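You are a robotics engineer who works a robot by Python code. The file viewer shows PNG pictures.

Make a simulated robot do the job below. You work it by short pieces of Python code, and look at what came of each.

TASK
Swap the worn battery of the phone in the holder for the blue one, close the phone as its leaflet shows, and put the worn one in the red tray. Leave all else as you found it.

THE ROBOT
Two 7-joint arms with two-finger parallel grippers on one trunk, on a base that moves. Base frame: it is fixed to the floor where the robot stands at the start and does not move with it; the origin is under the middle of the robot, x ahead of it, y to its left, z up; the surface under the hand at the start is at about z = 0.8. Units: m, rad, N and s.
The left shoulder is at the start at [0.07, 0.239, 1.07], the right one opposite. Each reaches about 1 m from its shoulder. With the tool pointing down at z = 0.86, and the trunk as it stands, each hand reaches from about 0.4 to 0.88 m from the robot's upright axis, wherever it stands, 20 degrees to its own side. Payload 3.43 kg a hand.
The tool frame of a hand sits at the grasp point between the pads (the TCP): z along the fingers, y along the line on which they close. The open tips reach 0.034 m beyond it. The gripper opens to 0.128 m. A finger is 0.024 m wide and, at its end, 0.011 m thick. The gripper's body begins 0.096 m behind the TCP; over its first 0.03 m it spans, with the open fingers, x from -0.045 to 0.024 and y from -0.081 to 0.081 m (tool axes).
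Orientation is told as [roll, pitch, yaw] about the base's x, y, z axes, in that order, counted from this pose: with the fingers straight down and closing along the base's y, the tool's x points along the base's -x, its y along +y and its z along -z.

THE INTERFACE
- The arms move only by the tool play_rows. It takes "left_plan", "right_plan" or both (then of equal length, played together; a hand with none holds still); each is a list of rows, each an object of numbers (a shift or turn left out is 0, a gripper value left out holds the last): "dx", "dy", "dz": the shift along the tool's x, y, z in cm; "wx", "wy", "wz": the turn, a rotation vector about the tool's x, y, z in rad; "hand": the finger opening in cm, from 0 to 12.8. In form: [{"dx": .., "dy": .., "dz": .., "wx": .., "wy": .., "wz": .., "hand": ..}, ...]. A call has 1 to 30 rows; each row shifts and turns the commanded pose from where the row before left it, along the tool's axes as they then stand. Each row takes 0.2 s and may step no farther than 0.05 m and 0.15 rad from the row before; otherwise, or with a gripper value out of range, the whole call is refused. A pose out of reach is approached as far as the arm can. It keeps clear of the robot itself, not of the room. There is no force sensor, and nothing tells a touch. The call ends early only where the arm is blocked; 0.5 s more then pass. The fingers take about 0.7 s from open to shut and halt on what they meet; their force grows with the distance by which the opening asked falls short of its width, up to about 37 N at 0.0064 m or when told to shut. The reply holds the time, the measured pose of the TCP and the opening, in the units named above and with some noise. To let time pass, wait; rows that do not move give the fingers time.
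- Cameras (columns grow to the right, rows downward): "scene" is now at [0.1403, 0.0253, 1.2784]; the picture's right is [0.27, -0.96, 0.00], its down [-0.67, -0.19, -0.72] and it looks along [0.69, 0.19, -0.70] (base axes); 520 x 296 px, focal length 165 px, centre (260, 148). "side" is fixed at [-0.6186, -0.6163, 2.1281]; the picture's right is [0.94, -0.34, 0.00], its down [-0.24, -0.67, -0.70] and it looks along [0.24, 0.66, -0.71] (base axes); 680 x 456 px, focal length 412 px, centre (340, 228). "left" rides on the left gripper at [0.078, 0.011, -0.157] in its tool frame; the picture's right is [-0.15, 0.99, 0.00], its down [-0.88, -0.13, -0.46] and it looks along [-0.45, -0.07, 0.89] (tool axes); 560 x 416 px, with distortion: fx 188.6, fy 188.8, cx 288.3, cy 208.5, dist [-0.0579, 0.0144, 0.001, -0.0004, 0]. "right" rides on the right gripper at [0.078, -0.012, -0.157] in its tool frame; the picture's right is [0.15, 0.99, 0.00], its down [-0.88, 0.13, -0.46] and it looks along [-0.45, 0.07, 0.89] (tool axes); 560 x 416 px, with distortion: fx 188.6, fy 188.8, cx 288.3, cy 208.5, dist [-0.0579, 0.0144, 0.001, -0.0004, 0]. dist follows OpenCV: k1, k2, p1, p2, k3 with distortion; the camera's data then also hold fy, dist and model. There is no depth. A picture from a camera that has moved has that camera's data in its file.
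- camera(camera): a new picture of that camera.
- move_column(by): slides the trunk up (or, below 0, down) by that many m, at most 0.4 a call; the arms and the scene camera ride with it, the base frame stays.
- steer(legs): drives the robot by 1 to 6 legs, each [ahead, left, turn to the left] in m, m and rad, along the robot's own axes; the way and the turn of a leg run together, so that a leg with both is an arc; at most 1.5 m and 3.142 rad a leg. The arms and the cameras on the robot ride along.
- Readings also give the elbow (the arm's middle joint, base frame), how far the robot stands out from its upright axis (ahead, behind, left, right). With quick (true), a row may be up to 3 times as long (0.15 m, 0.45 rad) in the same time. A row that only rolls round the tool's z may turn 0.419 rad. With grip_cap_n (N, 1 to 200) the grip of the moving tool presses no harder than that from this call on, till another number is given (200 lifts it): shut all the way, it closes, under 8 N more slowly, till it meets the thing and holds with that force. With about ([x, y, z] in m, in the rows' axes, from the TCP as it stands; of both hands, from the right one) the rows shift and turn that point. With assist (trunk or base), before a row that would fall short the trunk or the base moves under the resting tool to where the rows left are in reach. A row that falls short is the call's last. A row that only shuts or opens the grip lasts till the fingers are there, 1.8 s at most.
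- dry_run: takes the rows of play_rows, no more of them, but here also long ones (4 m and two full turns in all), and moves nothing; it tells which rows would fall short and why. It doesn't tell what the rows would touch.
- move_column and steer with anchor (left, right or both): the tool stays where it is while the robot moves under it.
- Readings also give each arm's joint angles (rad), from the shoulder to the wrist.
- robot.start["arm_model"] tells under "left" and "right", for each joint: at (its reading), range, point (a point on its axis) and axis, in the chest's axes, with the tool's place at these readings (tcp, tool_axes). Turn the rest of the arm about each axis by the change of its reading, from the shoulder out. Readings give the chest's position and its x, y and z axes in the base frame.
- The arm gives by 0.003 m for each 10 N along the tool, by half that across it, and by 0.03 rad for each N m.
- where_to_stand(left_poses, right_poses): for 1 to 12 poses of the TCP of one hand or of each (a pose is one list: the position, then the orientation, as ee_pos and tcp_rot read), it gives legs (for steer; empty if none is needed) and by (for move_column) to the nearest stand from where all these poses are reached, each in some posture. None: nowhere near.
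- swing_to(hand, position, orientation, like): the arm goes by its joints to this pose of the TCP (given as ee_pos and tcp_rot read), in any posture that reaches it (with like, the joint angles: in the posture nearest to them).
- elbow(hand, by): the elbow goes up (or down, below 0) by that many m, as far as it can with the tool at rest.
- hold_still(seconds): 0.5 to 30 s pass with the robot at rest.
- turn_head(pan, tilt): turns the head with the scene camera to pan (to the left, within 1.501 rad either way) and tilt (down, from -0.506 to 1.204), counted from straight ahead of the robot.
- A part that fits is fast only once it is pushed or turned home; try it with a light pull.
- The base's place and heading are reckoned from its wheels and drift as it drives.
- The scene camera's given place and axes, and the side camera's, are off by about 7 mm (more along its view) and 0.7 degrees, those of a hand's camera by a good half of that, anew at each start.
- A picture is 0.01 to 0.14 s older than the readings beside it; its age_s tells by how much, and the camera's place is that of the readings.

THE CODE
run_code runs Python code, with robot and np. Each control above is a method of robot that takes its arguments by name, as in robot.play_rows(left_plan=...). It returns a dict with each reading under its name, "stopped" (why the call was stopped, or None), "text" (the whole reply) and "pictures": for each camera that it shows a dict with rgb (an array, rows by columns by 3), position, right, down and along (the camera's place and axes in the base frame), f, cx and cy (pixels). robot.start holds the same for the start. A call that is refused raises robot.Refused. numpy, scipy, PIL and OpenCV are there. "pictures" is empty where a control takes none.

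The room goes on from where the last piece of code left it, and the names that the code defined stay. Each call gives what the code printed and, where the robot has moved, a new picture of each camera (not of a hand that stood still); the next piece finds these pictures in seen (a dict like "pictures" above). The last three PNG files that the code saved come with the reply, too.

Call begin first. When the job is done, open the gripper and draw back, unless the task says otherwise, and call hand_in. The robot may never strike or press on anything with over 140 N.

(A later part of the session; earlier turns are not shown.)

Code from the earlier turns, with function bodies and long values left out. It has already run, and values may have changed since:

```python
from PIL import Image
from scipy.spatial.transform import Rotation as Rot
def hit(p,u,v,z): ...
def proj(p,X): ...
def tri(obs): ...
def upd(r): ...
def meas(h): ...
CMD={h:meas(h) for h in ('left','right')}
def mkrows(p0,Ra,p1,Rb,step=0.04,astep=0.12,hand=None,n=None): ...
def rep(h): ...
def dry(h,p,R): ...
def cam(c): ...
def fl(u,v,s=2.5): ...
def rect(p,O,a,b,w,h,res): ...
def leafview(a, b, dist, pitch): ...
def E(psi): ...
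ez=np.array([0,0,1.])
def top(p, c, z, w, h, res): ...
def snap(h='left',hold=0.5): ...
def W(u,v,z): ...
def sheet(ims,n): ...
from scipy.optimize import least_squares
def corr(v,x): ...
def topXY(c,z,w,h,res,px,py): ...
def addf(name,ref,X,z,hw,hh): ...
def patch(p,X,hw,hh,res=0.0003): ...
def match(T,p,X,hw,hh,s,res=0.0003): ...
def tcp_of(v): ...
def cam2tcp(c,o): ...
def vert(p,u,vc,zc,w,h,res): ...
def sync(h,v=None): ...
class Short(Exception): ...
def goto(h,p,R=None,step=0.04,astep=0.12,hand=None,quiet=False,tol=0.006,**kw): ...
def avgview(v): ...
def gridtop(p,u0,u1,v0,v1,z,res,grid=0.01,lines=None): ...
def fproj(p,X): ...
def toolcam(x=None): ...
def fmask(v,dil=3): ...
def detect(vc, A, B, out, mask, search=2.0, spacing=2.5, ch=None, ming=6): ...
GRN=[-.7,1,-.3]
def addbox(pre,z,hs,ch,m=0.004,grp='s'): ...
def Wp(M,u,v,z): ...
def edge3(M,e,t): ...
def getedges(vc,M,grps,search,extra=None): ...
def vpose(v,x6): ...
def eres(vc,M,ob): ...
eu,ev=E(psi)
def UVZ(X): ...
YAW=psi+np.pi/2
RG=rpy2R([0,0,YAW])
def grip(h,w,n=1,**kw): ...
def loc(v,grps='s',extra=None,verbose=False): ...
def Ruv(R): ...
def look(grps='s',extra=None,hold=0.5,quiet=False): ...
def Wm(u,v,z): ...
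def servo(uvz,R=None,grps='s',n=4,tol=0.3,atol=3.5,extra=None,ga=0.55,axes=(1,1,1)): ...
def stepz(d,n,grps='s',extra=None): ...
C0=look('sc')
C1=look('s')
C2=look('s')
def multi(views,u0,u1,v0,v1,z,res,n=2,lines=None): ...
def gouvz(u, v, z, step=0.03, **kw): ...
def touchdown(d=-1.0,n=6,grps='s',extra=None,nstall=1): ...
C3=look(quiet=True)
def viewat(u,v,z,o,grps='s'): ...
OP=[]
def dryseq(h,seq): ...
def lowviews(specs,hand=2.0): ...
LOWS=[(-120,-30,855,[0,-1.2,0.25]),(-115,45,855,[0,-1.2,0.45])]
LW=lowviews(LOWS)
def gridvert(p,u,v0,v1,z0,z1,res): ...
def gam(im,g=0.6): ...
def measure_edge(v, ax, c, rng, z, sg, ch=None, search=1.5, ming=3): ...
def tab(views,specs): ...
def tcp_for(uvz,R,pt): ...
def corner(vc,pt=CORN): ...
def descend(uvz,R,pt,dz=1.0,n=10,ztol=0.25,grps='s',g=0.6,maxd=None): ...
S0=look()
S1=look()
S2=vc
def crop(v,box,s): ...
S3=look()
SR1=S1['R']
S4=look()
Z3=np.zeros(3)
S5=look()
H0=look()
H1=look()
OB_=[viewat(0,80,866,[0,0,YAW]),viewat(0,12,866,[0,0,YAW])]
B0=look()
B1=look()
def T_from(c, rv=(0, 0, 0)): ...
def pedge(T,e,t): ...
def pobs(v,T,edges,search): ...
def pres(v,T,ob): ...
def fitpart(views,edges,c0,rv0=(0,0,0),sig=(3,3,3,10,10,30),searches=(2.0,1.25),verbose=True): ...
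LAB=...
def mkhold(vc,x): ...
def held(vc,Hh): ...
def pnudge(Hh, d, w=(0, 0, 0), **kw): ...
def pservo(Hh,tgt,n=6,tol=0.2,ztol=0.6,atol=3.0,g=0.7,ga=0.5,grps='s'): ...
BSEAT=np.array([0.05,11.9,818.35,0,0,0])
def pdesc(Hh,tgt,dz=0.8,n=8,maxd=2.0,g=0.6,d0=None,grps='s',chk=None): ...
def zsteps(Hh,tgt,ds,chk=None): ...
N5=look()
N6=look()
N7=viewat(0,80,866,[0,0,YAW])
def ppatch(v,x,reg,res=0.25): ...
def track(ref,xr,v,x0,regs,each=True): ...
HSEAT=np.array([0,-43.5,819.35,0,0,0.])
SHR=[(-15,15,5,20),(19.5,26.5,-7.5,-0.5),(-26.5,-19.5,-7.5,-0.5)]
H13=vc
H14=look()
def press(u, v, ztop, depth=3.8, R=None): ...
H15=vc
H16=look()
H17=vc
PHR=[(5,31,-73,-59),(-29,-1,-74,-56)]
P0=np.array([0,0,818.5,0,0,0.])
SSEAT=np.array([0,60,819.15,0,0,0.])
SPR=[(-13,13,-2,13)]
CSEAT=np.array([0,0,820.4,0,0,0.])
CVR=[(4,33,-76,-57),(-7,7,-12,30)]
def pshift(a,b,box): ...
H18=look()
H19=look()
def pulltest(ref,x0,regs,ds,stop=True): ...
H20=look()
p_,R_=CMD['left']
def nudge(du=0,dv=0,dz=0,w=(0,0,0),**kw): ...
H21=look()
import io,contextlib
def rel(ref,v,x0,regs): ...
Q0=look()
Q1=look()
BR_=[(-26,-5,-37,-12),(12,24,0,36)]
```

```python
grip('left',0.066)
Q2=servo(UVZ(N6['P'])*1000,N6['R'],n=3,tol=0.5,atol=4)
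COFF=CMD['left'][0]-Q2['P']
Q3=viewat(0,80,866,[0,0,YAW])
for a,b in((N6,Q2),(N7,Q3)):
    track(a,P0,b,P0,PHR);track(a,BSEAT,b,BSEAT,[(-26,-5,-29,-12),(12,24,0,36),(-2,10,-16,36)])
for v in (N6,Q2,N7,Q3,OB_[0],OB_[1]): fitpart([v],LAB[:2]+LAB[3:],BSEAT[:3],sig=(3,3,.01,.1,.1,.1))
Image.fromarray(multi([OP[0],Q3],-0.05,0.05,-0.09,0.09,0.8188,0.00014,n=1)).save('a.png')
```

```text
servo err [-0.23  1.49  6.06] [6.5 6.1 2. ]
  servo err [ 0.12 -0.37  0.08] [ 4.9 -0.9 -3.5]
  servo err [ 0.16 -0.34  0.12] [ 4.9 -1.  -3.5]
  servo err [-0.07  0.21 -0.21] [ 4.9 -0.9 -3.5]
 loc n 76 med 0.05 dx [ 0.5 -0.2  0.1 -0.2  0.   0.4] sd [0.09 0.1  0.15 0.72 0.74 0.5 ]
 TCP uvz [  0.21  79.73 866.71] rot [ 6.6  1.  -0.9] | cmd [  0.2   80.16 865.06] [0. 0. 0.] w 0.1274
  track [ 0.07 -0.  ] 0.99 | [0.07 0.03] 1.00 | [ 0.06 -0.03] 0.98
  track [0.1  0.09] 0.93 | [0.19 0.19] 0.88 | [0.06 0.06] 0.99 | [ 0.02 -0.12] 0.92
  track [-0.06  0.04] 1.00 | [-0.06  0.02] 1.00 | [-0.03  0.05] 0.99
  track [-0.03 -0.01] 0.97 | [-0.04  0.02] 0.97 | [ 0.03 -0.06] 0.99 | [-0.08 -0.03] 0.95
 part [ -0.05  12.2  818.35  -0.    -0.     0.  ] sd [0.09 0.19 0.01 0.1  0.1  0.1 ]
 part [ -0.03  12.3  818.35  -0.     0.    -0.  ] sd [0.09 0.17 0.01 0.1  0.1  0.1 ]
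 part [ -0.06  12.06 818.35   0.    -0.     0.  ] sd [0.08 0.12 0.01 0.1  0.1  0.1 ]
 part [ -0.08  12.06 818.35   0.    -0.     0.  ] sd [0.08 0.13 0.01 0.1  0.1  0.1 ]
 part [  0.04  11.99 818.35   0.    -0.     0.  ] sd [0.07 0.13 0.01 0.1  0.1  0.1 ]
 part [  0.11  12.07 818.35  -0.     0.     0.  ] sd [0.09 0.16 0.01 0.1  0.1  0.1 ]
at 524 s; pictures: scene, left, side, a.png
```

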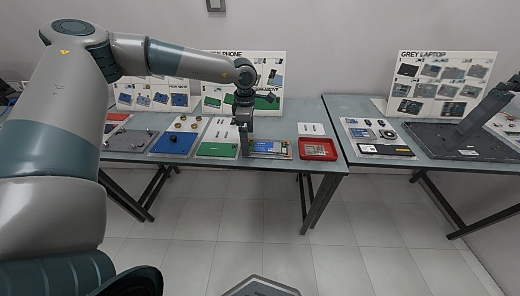

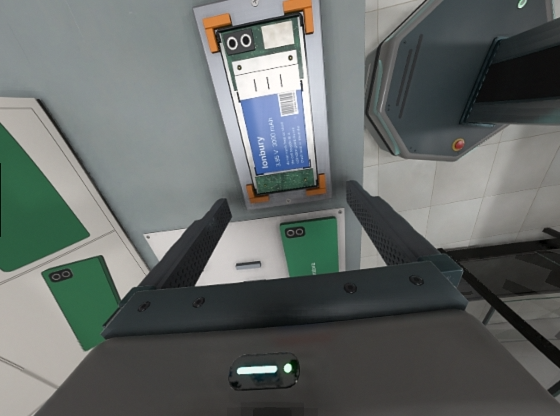

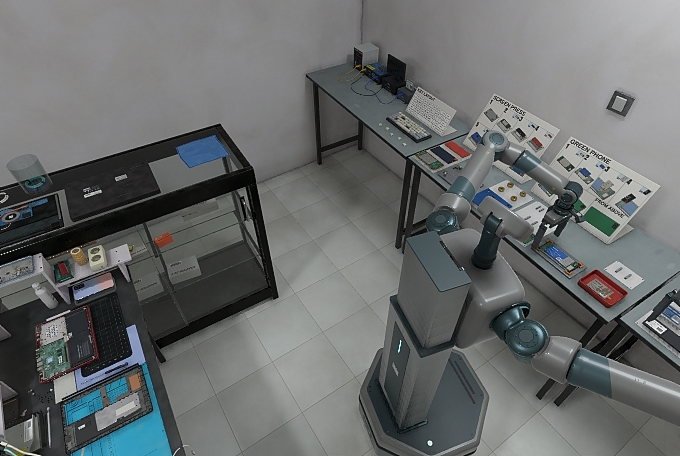

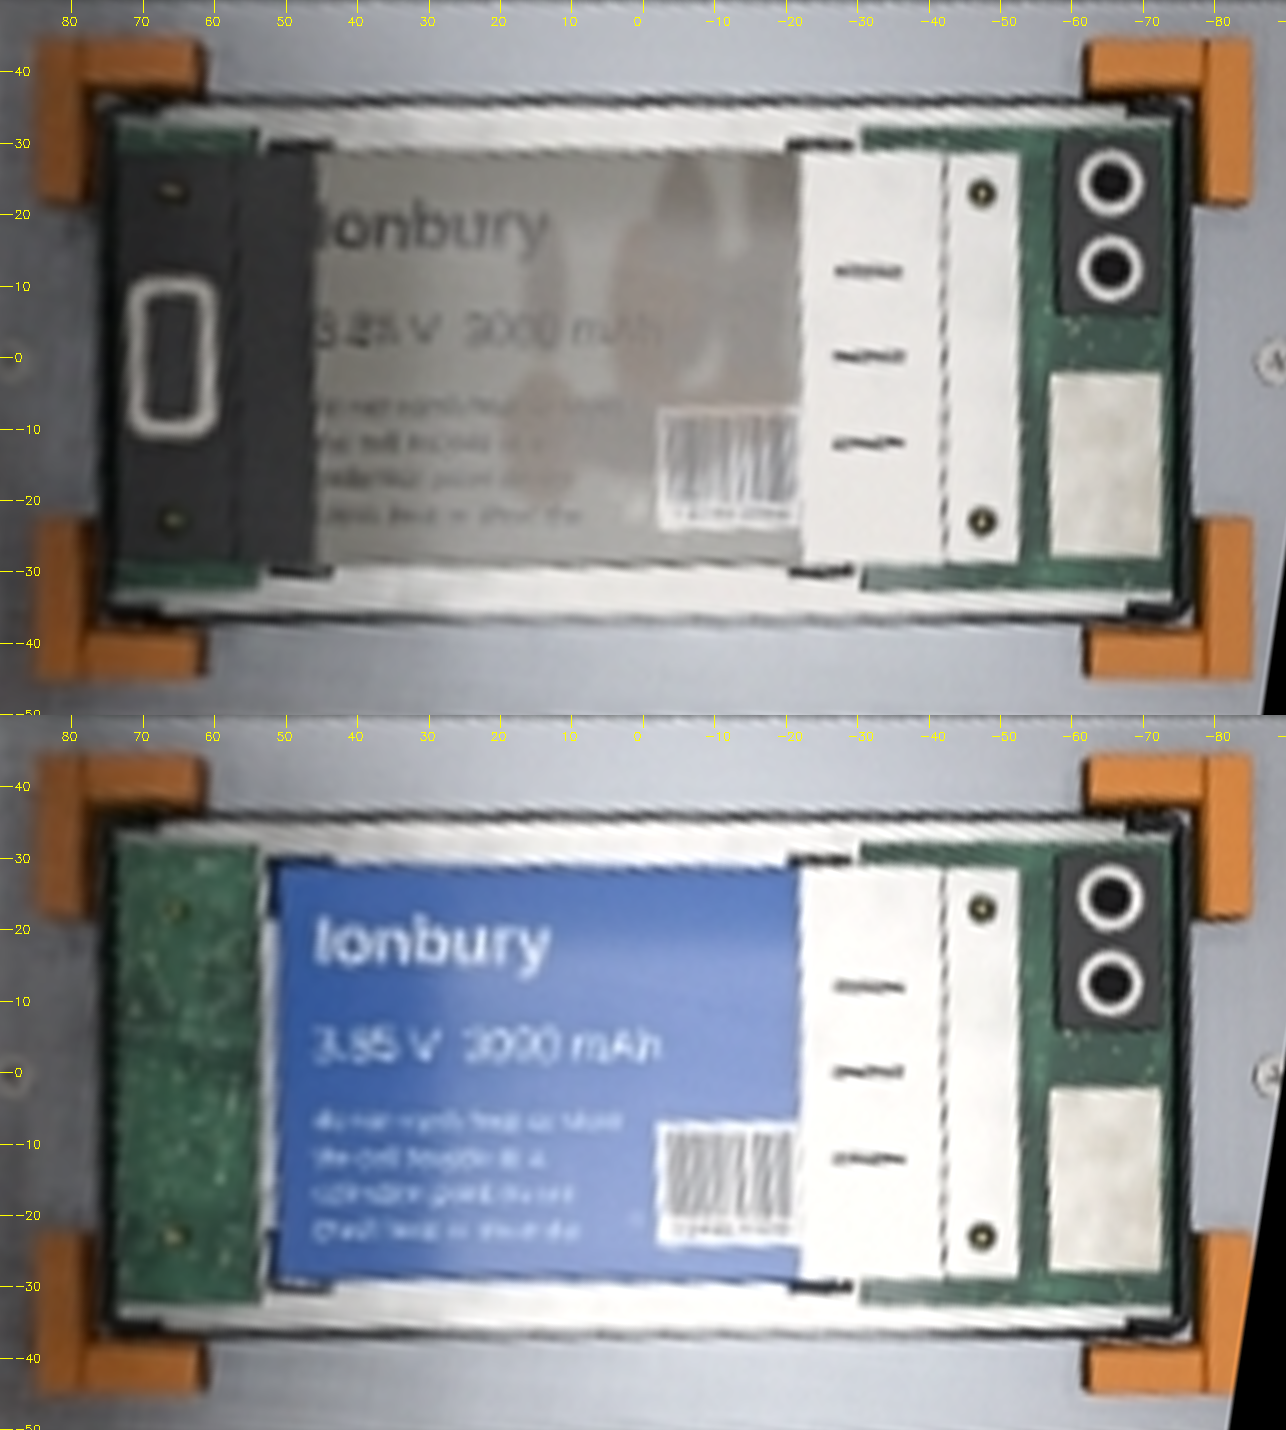

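```python
HS1=mkhold(S1,SSEAT)
for v in (S2,S3,S4,S5): track(S1,SSEAT,v,held(v,HS1),SPR,False)
xs=held(S5,HS1);print(xs)
nudge(0,0,15)
Rc=Rot.from_rotvec(-0.004*eu+0.002*ez).as_matrix()@S5['R']
goto('left',Wm(174.9,174.8,882)+COFF,Rc,quiet=True,hand=6.5,step=0.03)
goto('left',Wm(174.9,174.8,856)+COFF,Rc,quiet=True,step=0.006)
vc=servo([174.9,174.8,855],SR1,n=3,tol=0.4,atol=4)
x=track(S5,xs,vc,xs,SPR,False);print(x)
nudge(0,0,-6,step=0.002)
vc=descend([174.9,174.8,844.6],SR1,Z3,maxd=2.0)
vc=servo([174.9,174.8,844.5],SR1,n=3,tol=0.35,atol=5)
grip('left',0.0,grip_cap_n=18)
S8=look()
xs0=xs.copy();xs0[3:5]=0
x=track(S5,xs0,S8,xs0,SPR,False);x[5]=Ruv(S8['R'])[2]+0.7;print(x)
HS=mkhold(S8,x);print('in hand old',HS1[0]*1000,'new',HS[0]*1000)
Image.fromarray(sheet([crop(v,(235,160,345,240),6) for v in(S5,S8)],2)).save('a.png')
```

```text
track [-0.02 -0.07] 0.99
  track [-0.03 -0.09] 0.96
  track [-0.03 -0.13] 0.94
  track [-0.02 -0.13] 0.95
[174.9755 174.9087 813.1564   0.616    2.4621  -0.0208]
  servo err [-0.73  1.05 -1.98] [-2.4 -4.9 -3. ]
  servo err [-0.12  0.43 -0.31] [-2.  -5.  -3.4]
  servo err [-0.01  0.1  -0.16] [-4.4  1.9  6. ]
  servo err [ 0.18 -0.74 -0.2 ] [ 4.4  2.1 -3.7]
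  track [-0.13  0.04] 0.99
[174.8447 174.9459 813.1564   0.616    2.4621  -0.0208]
 pt [174.83 174.99 847.62] rot [-5.1 -2.1  3.7] lag -0.03 w 0.0655
 pt [174.81 174.67 846.54] rot [-4.8 -2.1  3.2] lag -0.10 w 0.0655
 pt [175.03 174.37 845.53] rot [-4.4 -1.7  3. ] lag -0.12 w 0.0655
 pt [174.82 174.89 844.52] rot [-4.4 -2.3  3. ] lag -0.20 w 0.0655
  servo err [ 0.08 -0.15 -0.02] [ 4.4  2.3 -3.1]
 loc n 109 med 0.08 dx [-0.2  0.3  0.1 -0.6 -0.3 -0.4] sd [0.12 0.1  0.16 0.68 0.72 0.53]
 TCP uvz [174.91 174.84 844.56] rot [-141.6   -2.5    1.9] | cmd [174.5  176.25 843.05] [-145.7   -4.8    0.8] w 0.0576
  track [ 0.17 -0.36] 1.00
[175.1426 174.5533 813.1564   0.       0.       2.6477]
in hand old [-4.3479 -0.1129 30.8496] new [-4.1488 -0.1583 31.1326]
at 540 s; pictures: scene, left, side, a.png
```

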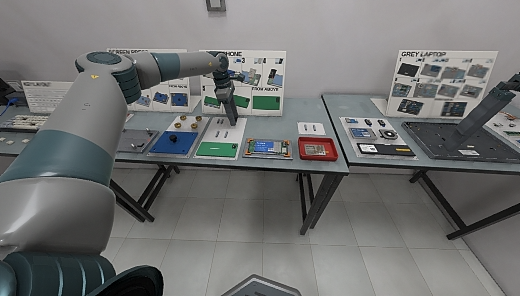

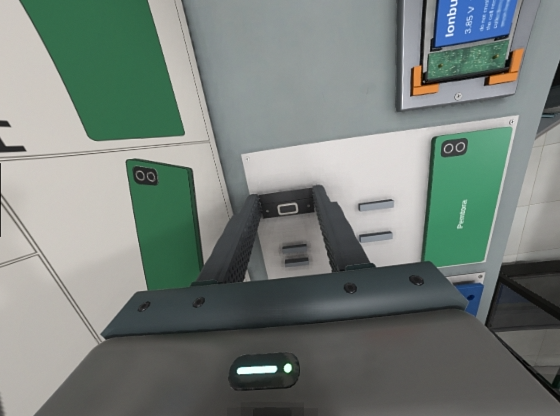

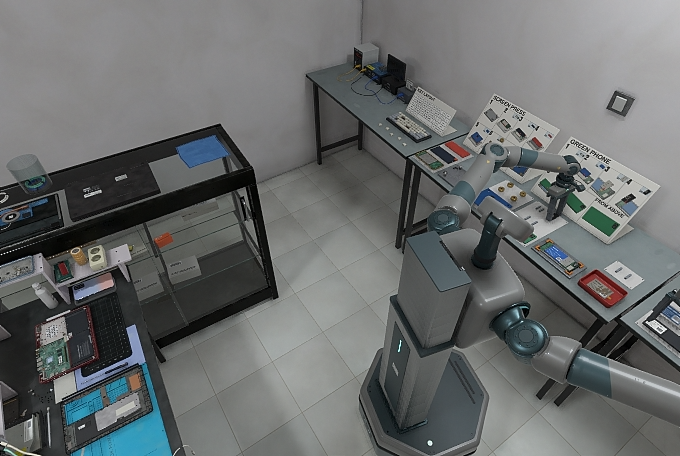

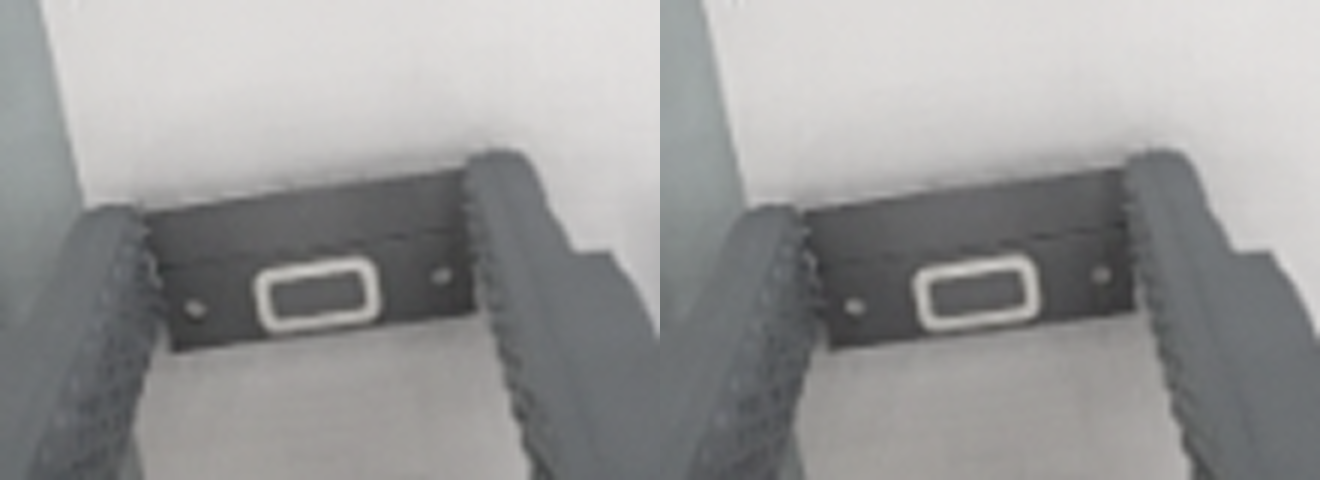

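```python
nudge(0,0,6,step=0.002)
nudge(0,0,34,step=0.01)
S9=look();COFF=CMD['left'][0]-S9['P']
track(S8,held(S8,HS),S9,held(S9,HS),SPR,False)
gouvz(0,60,885,step=0.02)
gouvz(0,60,860,step=0.006)
vc=pservo(HS,SSEAT+[0,0,8.5,0,0,0],n=3,tol=0.4)
x=track(S2,held(S2,HS1)+[-0.02,-0.07,0,0,0,0],vc,held(vc,HS),SPR,False)
HS=mkhold(vc,x)
nudge(0,0,-4,step=0.0015)
vc=pservo(HS,SSEAT+[0,0,4.0,0,0,0],n=8,atol=3.5)
S10=vc
track(S1,SSEAT,S10,held(S10,HS),SPR,False);track(S1,P0,S10,P0,PHR,False)
Image.fromarray(sheet([crop(v,(235,160,345,240),6) for v in(S2,S10)],2)).save('a.png')
```

```text
loc n 117 med 0.08 dx [-0.1 -0.   0.3 -0.5  0.1 -0.2] sd [0.13 0.12 0.18 0.73 0.72 0.56]
 TCP uvz [175.07 174.71 884.84] rot [-140.7   -1.7    2. ] | cmd [174.5  176.25 883.05] [-145.7   -4.8    0.8] w 0.0576
  track [ 0.   -0.02] 1.00
  err [-0.05 -0.46 -1.52] [-0.  -1.2 -3.1] w 0.0576
  err [ 0.34  0.27 -0.63] [-0.3 -0.6 -3.7] w 0.0576
  err [-0.7  -0.24  0.42] [ 0.2 -0.8  1.9] w 0.0576
  err [-0.27  0.27  0.  ] [-0.6 -2.   5.3] w 0.0576
  track [ 0.01 -0.1 ] 0.99
  err [ 0.22 -0.08 -0.94] [-0.1 -2.3  5.1] w 0.0576
  err [-0.13 -0.24 -0.03] [-1.8  2.1 -0.6] w 0.0576
  err [ 0.09  0.5  -0.1 ] [-1.6  2.1 -0.6] w 0.0576
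  err [ 0.08  0.49 -0.08] [-1.6  2.1 -0.6] w 0.0576
  err [ 0.07  0.45 -0.07] [-1.6  2.1 -0.6] w 0.0576
  err [ 0.41 -0.84 -0.27] [-2.2  2.8 -0.7] w 0.0576
  err [-0.49 -0.3  -0.58] [-2.   1.7 -0.6] w 0.0576
  err [-0.18 -0.02  0.12] [-2.   1.5 -0.1] w 0.0576
  track [-0.    0.02] 0.99
  track [ 0.01 -0.03] 0.99
at 559 s; pictures: scene, left, side, a.png
```

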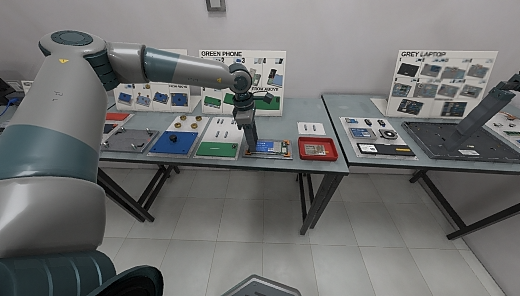

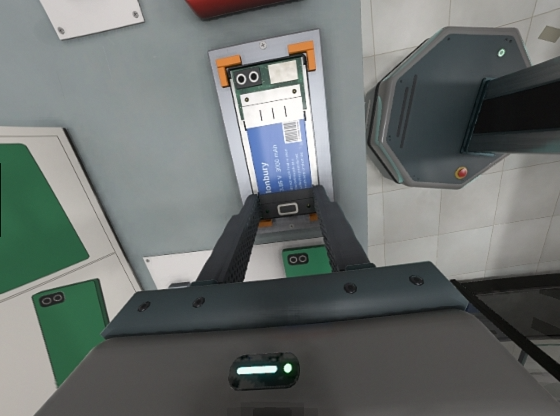

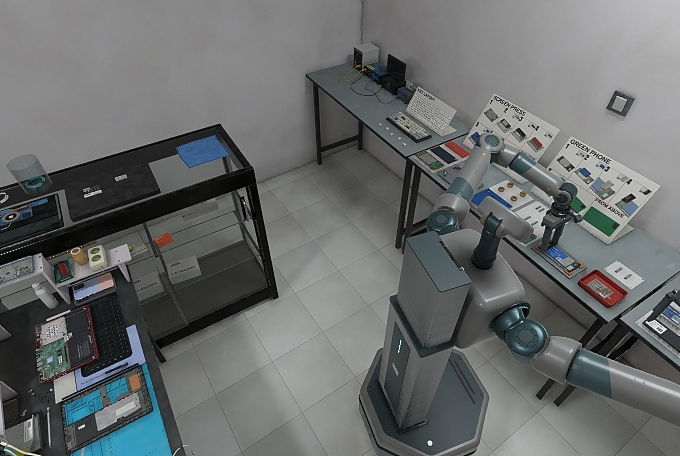

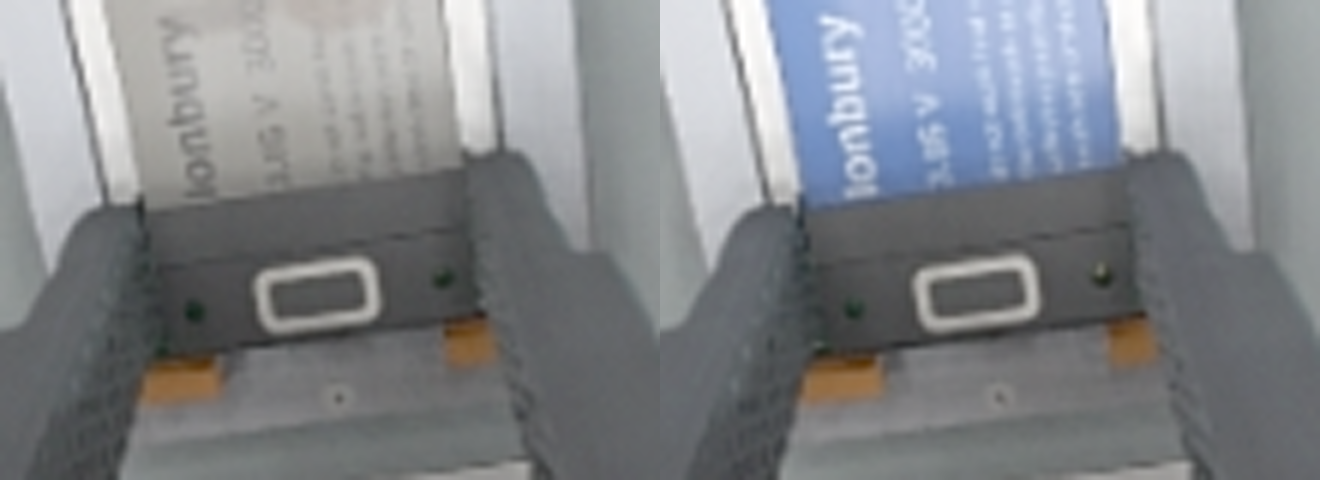

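```python
vc=pdesc(HS,SSEAT,n=9,maxd=1.5)
S11=vc
print(rel(S0,S11,SSEAT,SPR))
Image.fromarray(sheet([crop(v,(235,160,345,240),6) for v in(S1,S11)],2)).save('a.png')
```

```text
off [-0.19  0.36  3.02] [ 2.3 -2.1  1. ] lag -0.16 w 0.0576 
 off [-0.26 -0.35  2.03] [ 1.6 -2.1  0.2] lag -0.35 w 0.0576 
 off [ 0.35 -0.03  1.13] [ 2.2 -2.1  1. ] lag -0.45 w 0.0576 
 off [ 0.21 -0.34  0.37] [ 3.7 -3.4  1.4] lag -0.41 w 0.0576 
 off [ 0.06 -0.28 -0.13] [ 2.4 -3.1  1.2] lag -0.12 w 0.0576 
 off [ 0.   -0.11 -0.18] [ 1.7 -1.6  1.5] lag 0.64 w 0.0576 
 off [ 0.01 -0.13 -0.37] [ 0.9 -0.8  1.4] lag 1.25 w 0.0576 
 off [ 0.11 -0.26 -0.73] [ 0.2 -0.8  0.6] lag 1.69 w 0.0576 
[-0.02 -0.4 ]
at 567 s; pictures: scene, left, side, a.png
```

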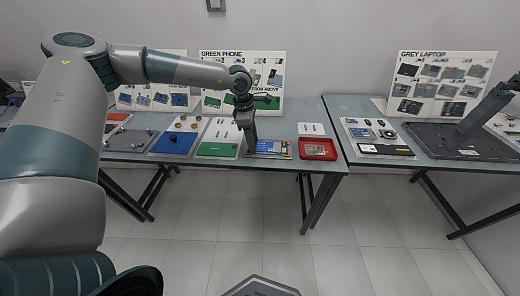

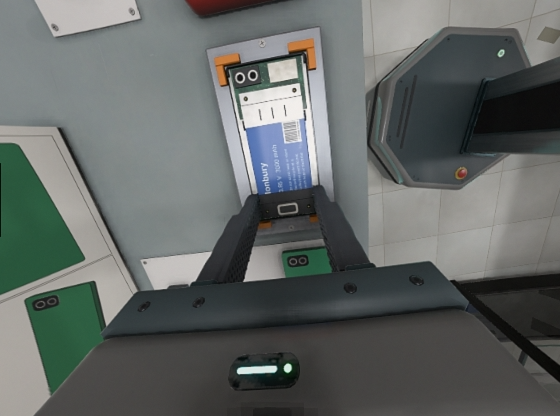

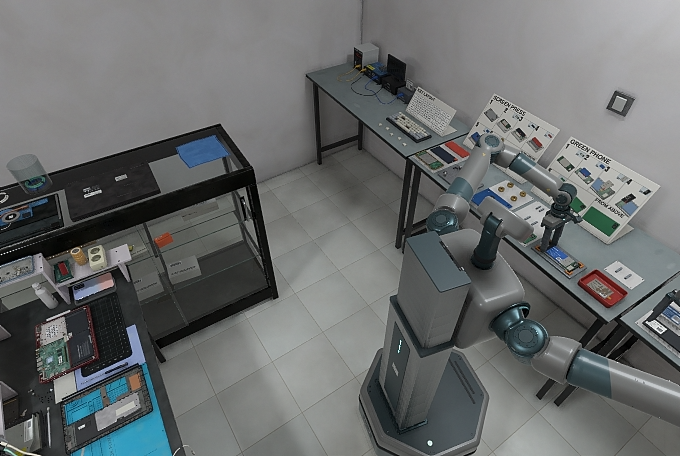

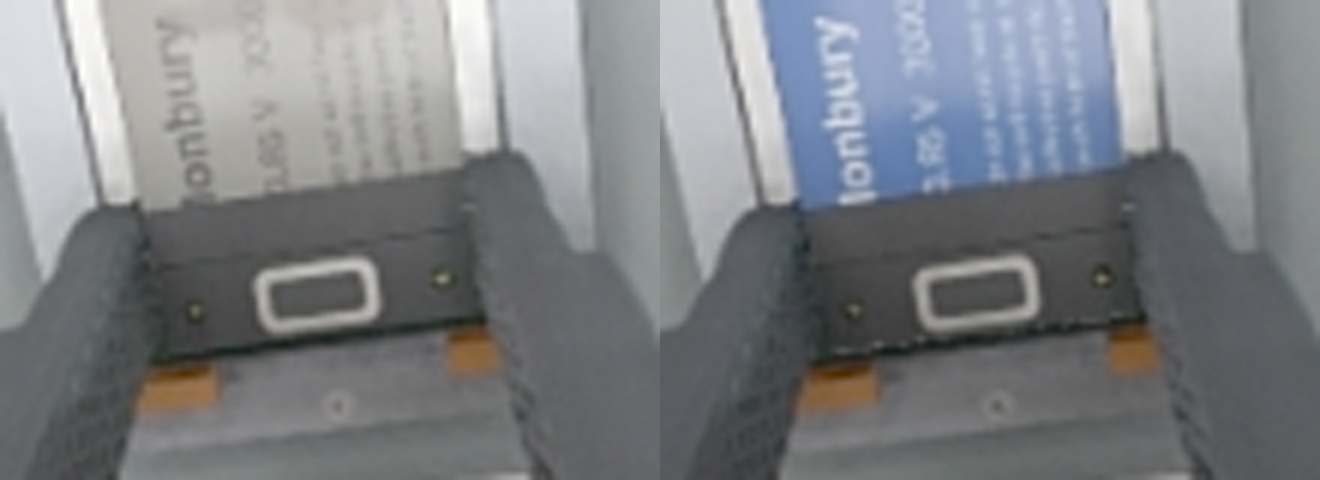

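```python
nudge(0,0,1.2)
grip('left',0.063)
S12=look();print('released',rel(S0,S12,SSEAT,SPR))
nudge(0,0,10,step=0.003)
S13=look();print('lifted',rel(S0,S13,SSEAT,SPR));COFF=CMD['left'][0]-S13['P']
goto('left',Wm(0,61.3,860)+COFF,Rot.from_rotvec(-0.004*eu+0.002*ez).as_matrix()@RG,quiet=True,step=0.004,astep=0.05)
S14=look()
grip('left',0.0,grip_cap_n=18)
vc=press(0,61.3,819.0,depth=5.0)
grip('left',0.063)
S15=servo(UVZ(S14['P'])*1000,S14['R'],n=2,tol=0.6,atol=6)
print('before',rel(OP[6],S14,SSEAT,SPR),'after',rel(OP[6],S15,SSEAT,SPR),'change',rel(S14,S15,SSEAT,SPR))
Image.fromarray(sheet([crop(v,(235,160,345,240),6) for v in(S14,S15)],2)).save('a.png')
```

```text
loc n 52 med 0.06 dx [ 0.   0.   0.2 -0.4  0.2  0.5] sd [0.13 0.11 0.19 0.71 0.67 0.68]
 TCP uvz [ -0.18  60.6  850.  ] rot [-139.7   -0.6   -0.6] | cmd [ -1.    61.68 846.75] [-146.8   -4.4   -0. ] w 0.0635
released [ 0.11 -0.29]
 loc n 55 med 0.08 dx [ 0.2  0.4  1.1 -0.5 -0.7  0.4] sd [0.13 0.11 0.18 0.67 0.67 0.65]
 TCP uvz [ -0.18  60.74 858.52] rot [-140.     1.1    0.2] | cmd [ -1.    61.68 856.75] [-146.8   -4.4   -0. ] w 0.0634
lifted [ 0.03 -0.26]
 loc n 55 med 0.03 dx [ 0.5 -0.   0.1 -0.1  0.   0.4] sd [0.13 0.11 0.2  0.71 0.74 0.67]
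 TCP uvz [  0.06  61.49 861.19] rot [-1.3  3.3  0.7] | cmd [ -0.83  62.24 858.23] [-4. -0.  2.] w 0.0634
  servo err [ 0.05  0.2  -5.48] [-5.6 -3.4  0.3]
  servo err [ 0.5  -0.25 -0.58] [ 0.8  4.8 -0.2]
  tip [ -0.12  60.92 821.81] [-1.1 -5.2  0.5] lag -0.07
  tip [ -0.55  61.51 820.98] [-2.1 -5.4  0.4] lag 0.30
  tip [ -0.32  61.29 819.4 ] [-0.9 -5.1  0.3] lag -0.08
  tip [ -0.3   61.38 819.02] [ 0.2 -3.5  0. ] lag 0.74
  tip [ -0.25  61.33 818.99] [-0.2 -5.3 -0.3] lag 1.91
  tip [ -0.21  61.35 818.94] [-1.8 -6.2 -0.4] lag 3.06
  tip [ -0.15  61.37 818.94] [-1.8 -6.6 -0.6] lag 4.25
  tip [ -0.12  61.42 819.01] [-2.  -6.4 -0.7] lag 5.53
  servo err [0.23 0.45 2.66] [-0.4  7.5  0.6]
  servo err [0.23 0.3  0.4 ] [-1.4 -2.   0.3]
before [ 0.04 -0.52] after [-0.09 -0.35] change [-0.12  0.17]
at 588 s; pictures: scene, left, side, a.png
```

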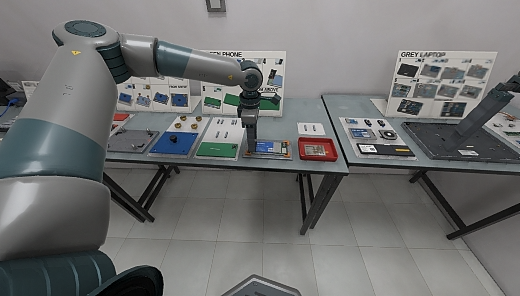

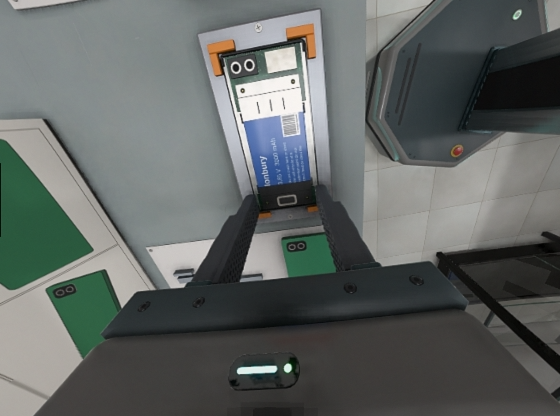

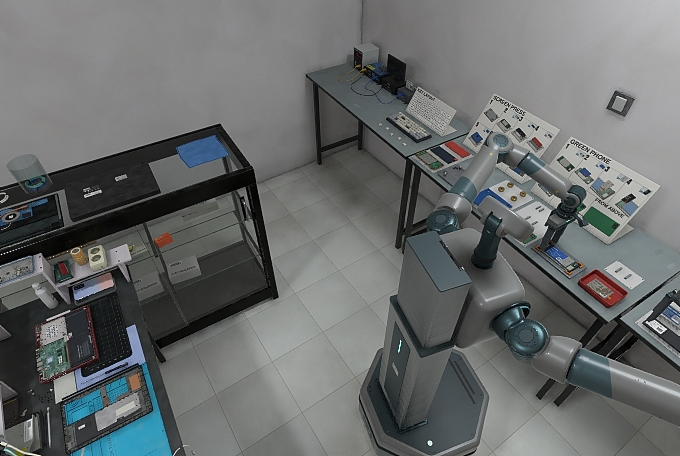

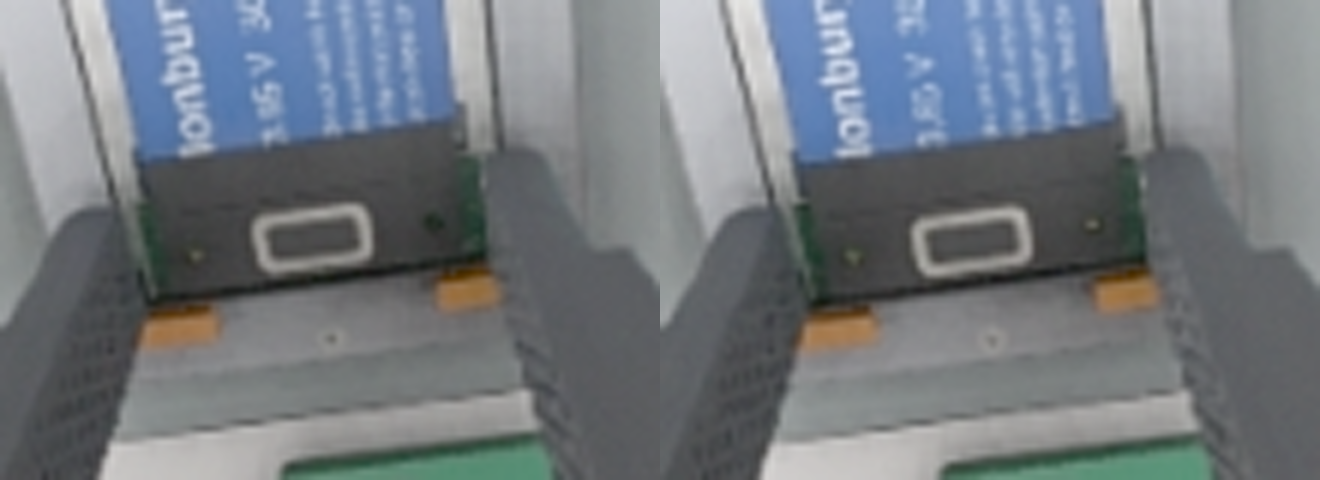

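```python
COFF=CMD['left'][0]-S15['P']
nudge(0,0,4)
K6=viewat(-0.5,61.6,864.5,[0,0,YAW]);print('speaker',rel(OP[6],K6,SSEAT,SPR),'shield',rel(OP[6],K6,HSEAT,SHR[:1]))
nudge(0,0,12)
K3=viewat(0,140,884,[0,-0.5,YAW])
track(OP[3],SSEAT,K3,SSEAT,SPR+[(19,27,2,10),(-27,-19,2,10)])
track(OP[3],P0-[0,0,2.2,0,0,0],K3,P0-[0,0,2.2,0,0,0],[(38,48,60,88),(-48,-38,60,88)])
Image.fromarray(gam(multi([OP[3],K3],-0.045,0.045,0.035,0.09,0.819,0.0001,n=2))).save('a.png')
goto('left',Wm(0,60,950)+COFF,RG,quiet=True)
goto('left',Wm(30,20,950)+COFF,[0,0,0.2],astep=0.14,quiet=True)
LW2=lowviews(LOWS)
Image.fromarray(gam(sheet([gridvert(v,-0.029,-0.085,0.0,0.809,0.832,0.00006) for v in(LW[0],LW2[0])]+[gridvert(v,-0.029,0.0,0.085,0.809,0.832,0.00006) for v in(LW[1],LW2[1])],1))).save('b.png')
```

```text
loc n 77 med 0.06 dx [-0.2 -0.7  0.5 -0.3  0.1  0.1] sd [0.09 0.09 0.16 0.76 0.76 0.52]
 TCP uvz [ -0.32  61.96 864.61] rot [ 5.3  0.6 -0.7] | cmd [ -0.93  63.2  862.55] [0. 0. 0.] w 0.1275
speaker [-0.03 -0.13] shield [ 0.03 -0.04]
 loc n 117 med 0.04 dx [-0.1  0.4  0.2  0.2 -0.   0.1] sd [0.1  0.12 0.14 0.67 0.66 0.61]
 TCP uvz [  0.46 140.3  886.11] rot [504.1  -1.   -1. ] | cmd [ -0.43 141.6  882.05] [500.   0.   0.] w 0.1275
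  track [-0.    0.03] 0.87 | [-0.02  0.01] 0.99 | [0.08 0.18] 0.88 | [-0.16 -0.11] 0.76
  track [0.02 0.03] 0.98 | [0.   0.02] 0.98 | [0.04 0.03] 0.98
 loc n 127 med 0.2 dx [-0.1 -0.3  0.2 -0.4  1.7  0.4] sd [0.35 0.16 0.06 0.43 0.49 0.77]
 TCP uvz [ 55.57 -31.13 871.05] rot [  956.8  -895.5 -1323.1] | cmd [ 54.68 -30.26 868.78] [  950.7  -900.4 -1316.1] w 0.0202
 loc n 91 med 0.15 dx [-0.2  0.8  0.3 -0.6  0.6 -0.1] sd [0.36 0.2  0.1  0.41 0.61 0.77]
 TCP uvz [ 57.4   79.18 870.73] rot [ 1015.3  -779.1 -1149.9] | cmd [ 56.56  79.56 868.78] [ 1013.6  -783.8 -1145.7] w 0.0202
at 607 s; pictures: scene, left, side, a.png, b.png
```

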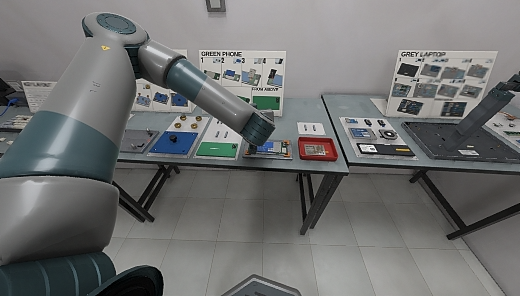

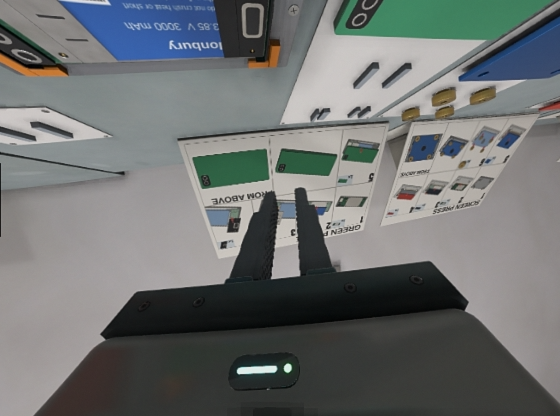

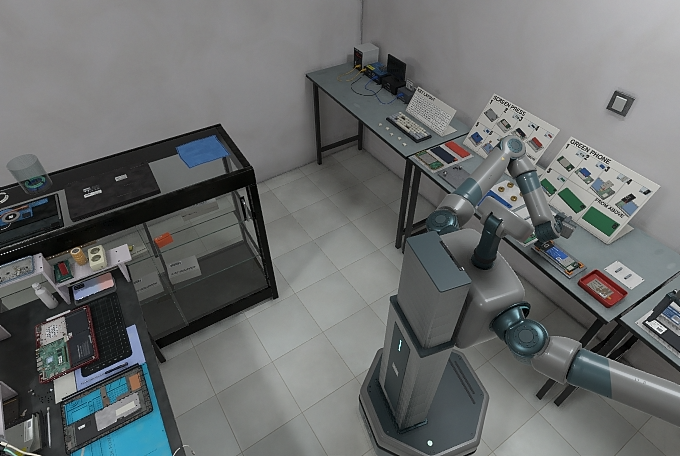

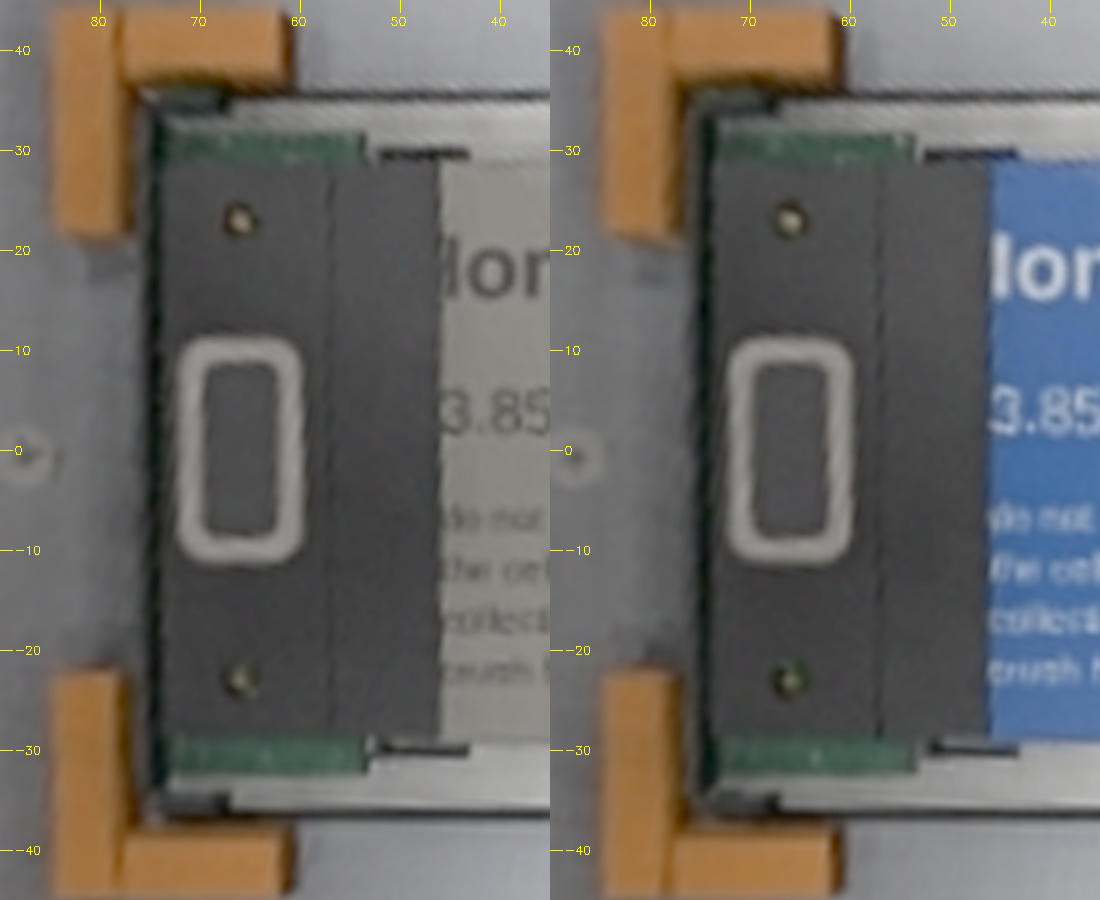

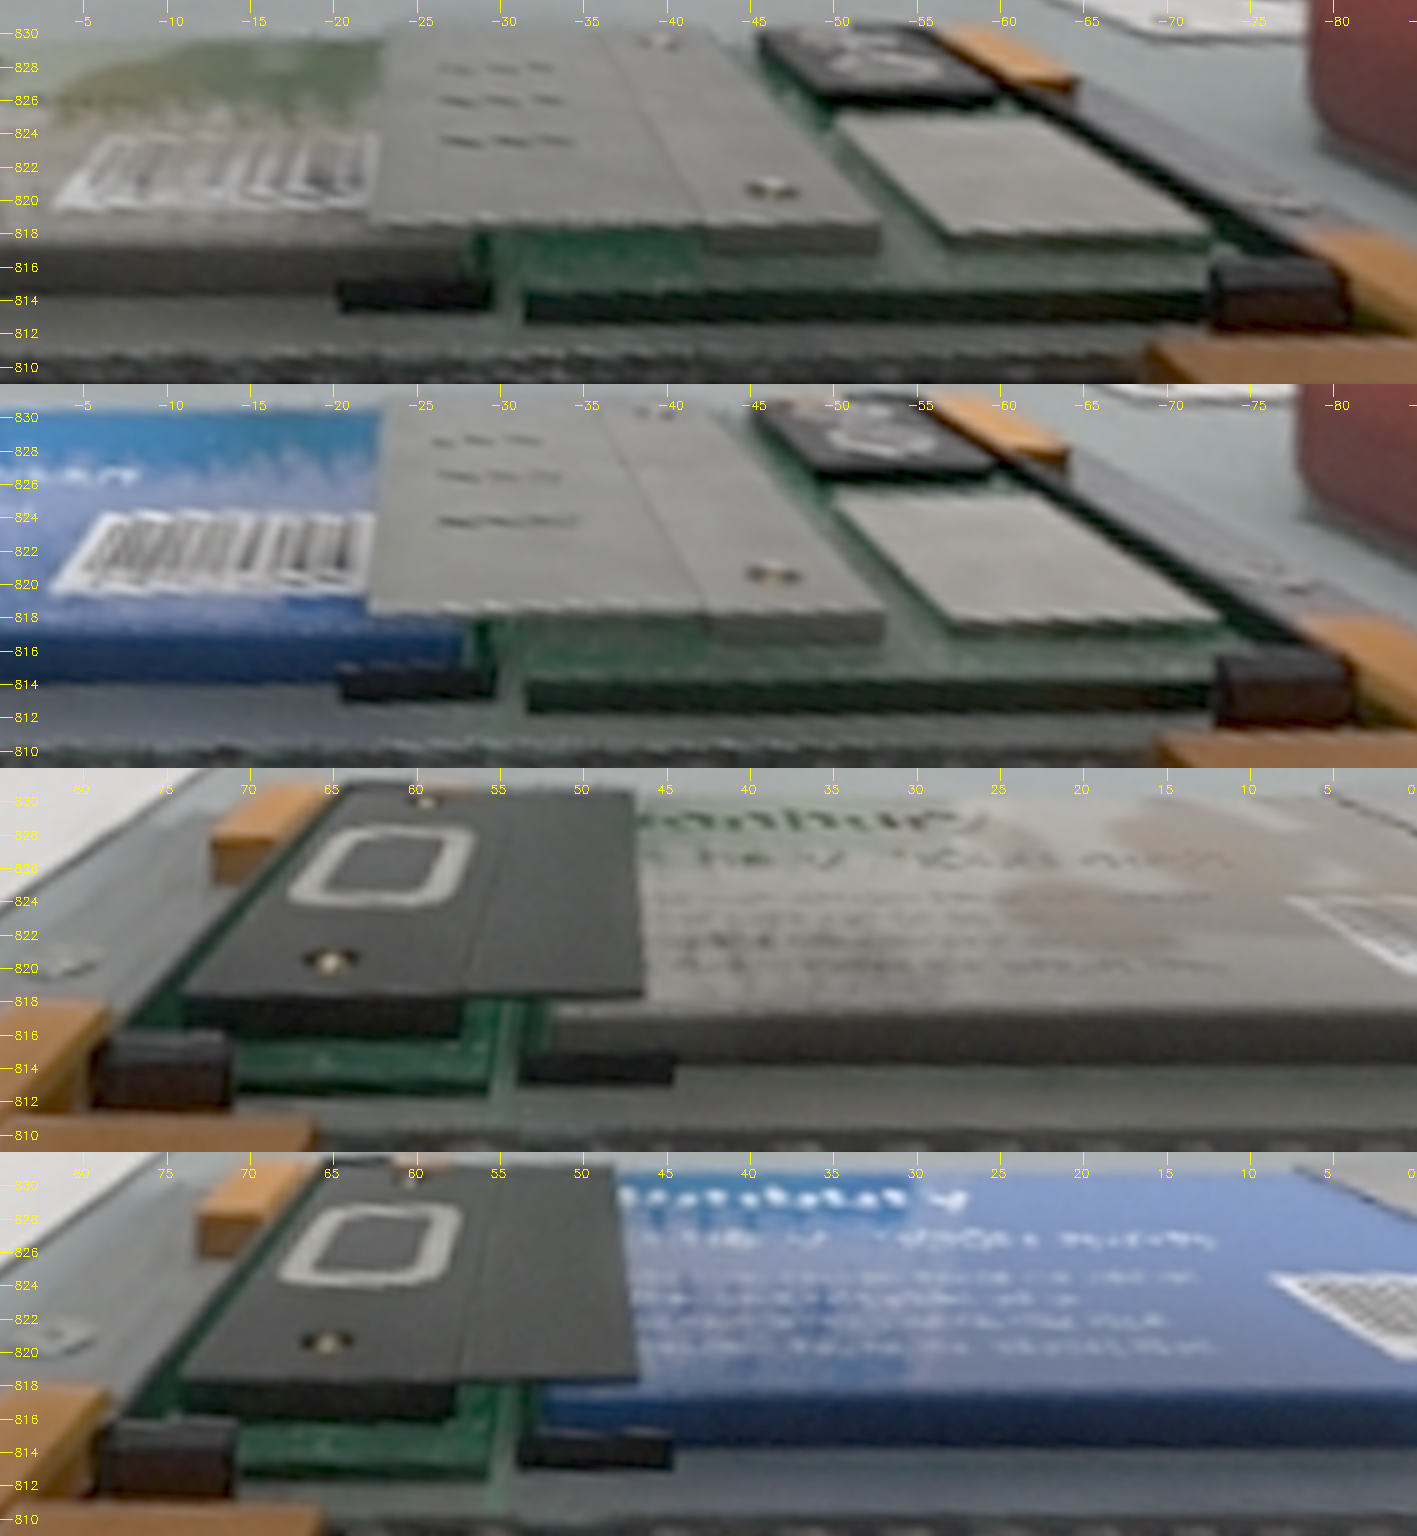

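```python
HC1=mkhold(C1,CSEAT)
for v in (C2,C3): track(C1,CSEAT,v,held(v,HC1),CVR)
xcv=held(C3,HC1);print(xcv)
goto('left',Wm(30,60,950)+COFF,[0,0,0.4],astep=0.12,quiet=True)
Rc=Rot.from_rotvec(-0.005*eu+0.002*ez).as_matrix()@RG
goto('left',Wm(-20.3,204.5,900)+COFF,Rc,quiet=True,hand=8.6,astep=0.13)
goto('left',Wm(-20.3,204.5,860)+COFF,Rc,quiet=True,step=0.01)
vc=servo([-20.3,204.5,853],RG,n=3,tol=0.5,atol=4)
x=track(C3,xcv,vc,xcv,CVR);print(x)
nudge(0,0,-10,step=0.002)
vc=descend([-20.3,204.5,839.0],RG,Z3,maxd=2.0)
grip('left',0.0,grip_cap_n=22)
C5=look()
xc0=xcv.copy();xc0[3:5]=0
x=track(C3,xc0,C5,xc0,CVR);x[5]=Ruv(C5['R'])[2]-0.2;print(x)
HC=mkhold(C5,x);print('in hand old',HC1[0]*1000,'new',HC[0]*1000)
```

```text
track [-0.1  -0.13] 0.99 | [-0.13 -0.07] 1.00 | [-0.04 -0.37] 1.00
  track [-0.1  -0.13] 0.99 | [-0.13 -0.07] 1.00 | [-0.03 -0.39] 0.99
[-20.0684 204.3854 811.7619   0.3866  -4.174    0.8981]
  servo err [-0.61 -0.69 -8.28] [-1.   1.2 -3.1]
  servo err [-0.3  -0.19 -0.87] [-1.   1.2 -2.9]
  servo err [-0.2   0.24  0.08] [-1.5  1.9 -2.8]
  track [-0.   -0.04] 0.99 | [-0.05 -0.02] 0.99 | [ 0.07 -0.16] 0.99
[-20.069  204.3483 811.7619   0.3866  -4.174    0.8981]
 pt [-19.94 204.59 841.95] rot [ 1.3 -0.9  3. ] lag 0.22 w 0.0865
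 pt [-20.13 204.23 840.93] rot [ 1.3 -1.3  3. ] lag 0.20 w 0.0865
 pt [-20.32 204.91 840.06] rot [ 1.8 -0.9  3.1] lag 0.33 w 0.0865
 pt [-20.51 204.58 839.2 ] rot [ 1.8 -0.8  3.2] lag 0.47 w 0.0865
 loc n 134 med 0.06 dx [ 0.6  0.1  0.6 -0.2 -0.3  0.3] sd [0.08 0.08 0.14 0.65 0.61 0.48]
 TCP uvz [-20.64 204.98 839.4 ] rot [ 2.5  1.5 -4. ] | cmd [-21.42 205.74 836.27] [-5.   0.  -1.3] w 0.0754
  track [-0.44  0.63] 0.99 | [-0.5   0.61] 1.00 | [-0.34  0.75] 1.00
[-20.508  205.0148 811.7619   0.       0.      -4.2437]
in hand old [-0.0558 -0.216  27.1879] new [ 0.0378 -0.1743 27.6347]
at 625 s; pictures: scene, left, side
```

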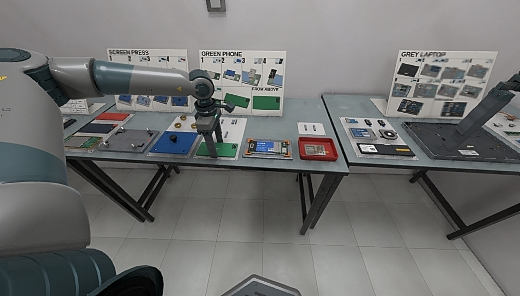

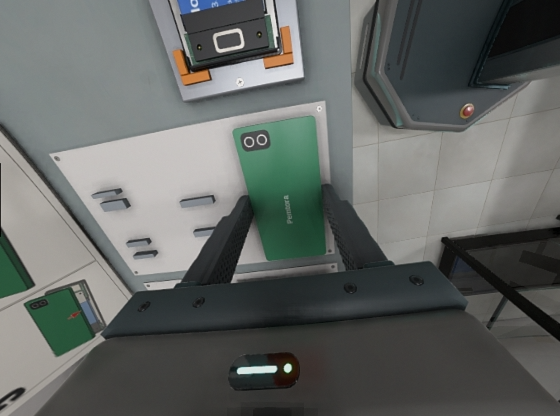

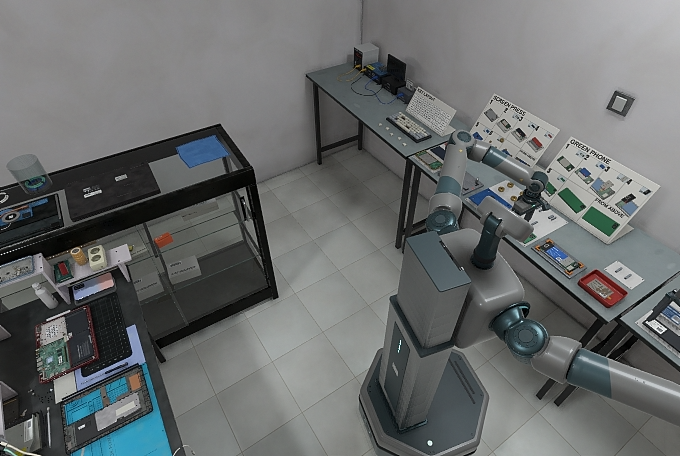

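```python
CE=[('u0','u',-37.8,(-72,72),0,-1,GRN),('u1','u',37.8,(-72,72),0,1,GRN),('v1','v',78.8,(-32,32),0,1,GRN)]
def track3(ref,xr,v,x0,regs,free=(0,1,2,5)):
    Ts=[ppatch(ref,xr,r,0.5) for r in regs];Ts=[(t-t.mean())/t.std() for t in Ts];free=list(free);sc_=np.array([1,1,1,10,10,10.])[free]
    def f(d):
        x=np.array(x0,float);x[free]+=d*sc_;o=[]
        for r,t in zip(regs,Ts):
            p=ppatch(v,x,r,0.5);o.append(((p-p.mean())/p.std()-t).ravel()/np.sqrt(t.size))
        return np.concatenate(o)
    so=least_squares(f,np.zeros(len(free)),diff_step=None,method='lm');x=np.array(x0,float);x[free]+=so.x*sc_
    print('  track3',(x-x0).round(2),'cost %.3f'%so.cost);return x
nudge(0,0,8,step=0.002)
nudge(0,0,42,step=0.01)
C6=look();COFF=CMD['left'][0]-C6['P']
gouvz(0,0,890,step=0.02)
C7=look()
x2=track3(C1,CSEAT,C2,held(C2,HC1),CVR)
x7=track3(C1,CSEAT,C7,held(C7,HC),CVR)
x7b=track3(C2,x2,C7,held(C7,HC),CVR)
for v,x in((C0,CSEAT),(C1,CSEAT),(C2,x2),(C7,x7)):
    y=fitpart([v],CE,x[:3],x[3:],sig=(3,3,.01,.1,.1,20),verbose=False);print((y-x).round(2))
```

```text
loc n 130 med 0.06 dx [ 0.2 -0.1  0.5 -0.2 -0.2  0.7] sd [0.11 0.11 0.18 0.72 0.69 0.52]
 TCP uvz [-20.52 204.68 888.95] rot [ 2.6  1.1 -4.7] | cmd [-21.42 205.74 886.27] [-5.   0.  -1.3] w 0.0754
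 loc n 53 med 0.04 dx [ 0.6  0.4  0.2 -0.  -0.4  0.2] sd [0.2  0.12 0.26 0.77 0.73 0.74]
 TCP uvz [ -0.71  -0.69 889.36] rot [ 2.4  0.9 -3. ] | cmd [ -0.9    1.07 887.32] [-5.   0.  -1.3] w 0.0754
  track3 [ 0.01 -0.01 -0.7   0.    0.   -0.26] cost 0.007
  track3 [ 0.09  0.02 -0.55  0.    0.    2.49] cost 0.008
  track3 [ 0.08  0.02 -0.53  0.    0.    2.47] cost 0.007
[-0.04 -0.42 -0.    0.    0.    0.25]
[-0.11 -0.4  -0.    0.    0.    0.66]
[ 0.   -0.57 -0.   -0.    0.    0.71]
[-0.13 -0.51 -0.   -0.    0.    0.37]
at 632 s; pictures: scene, left, side
```

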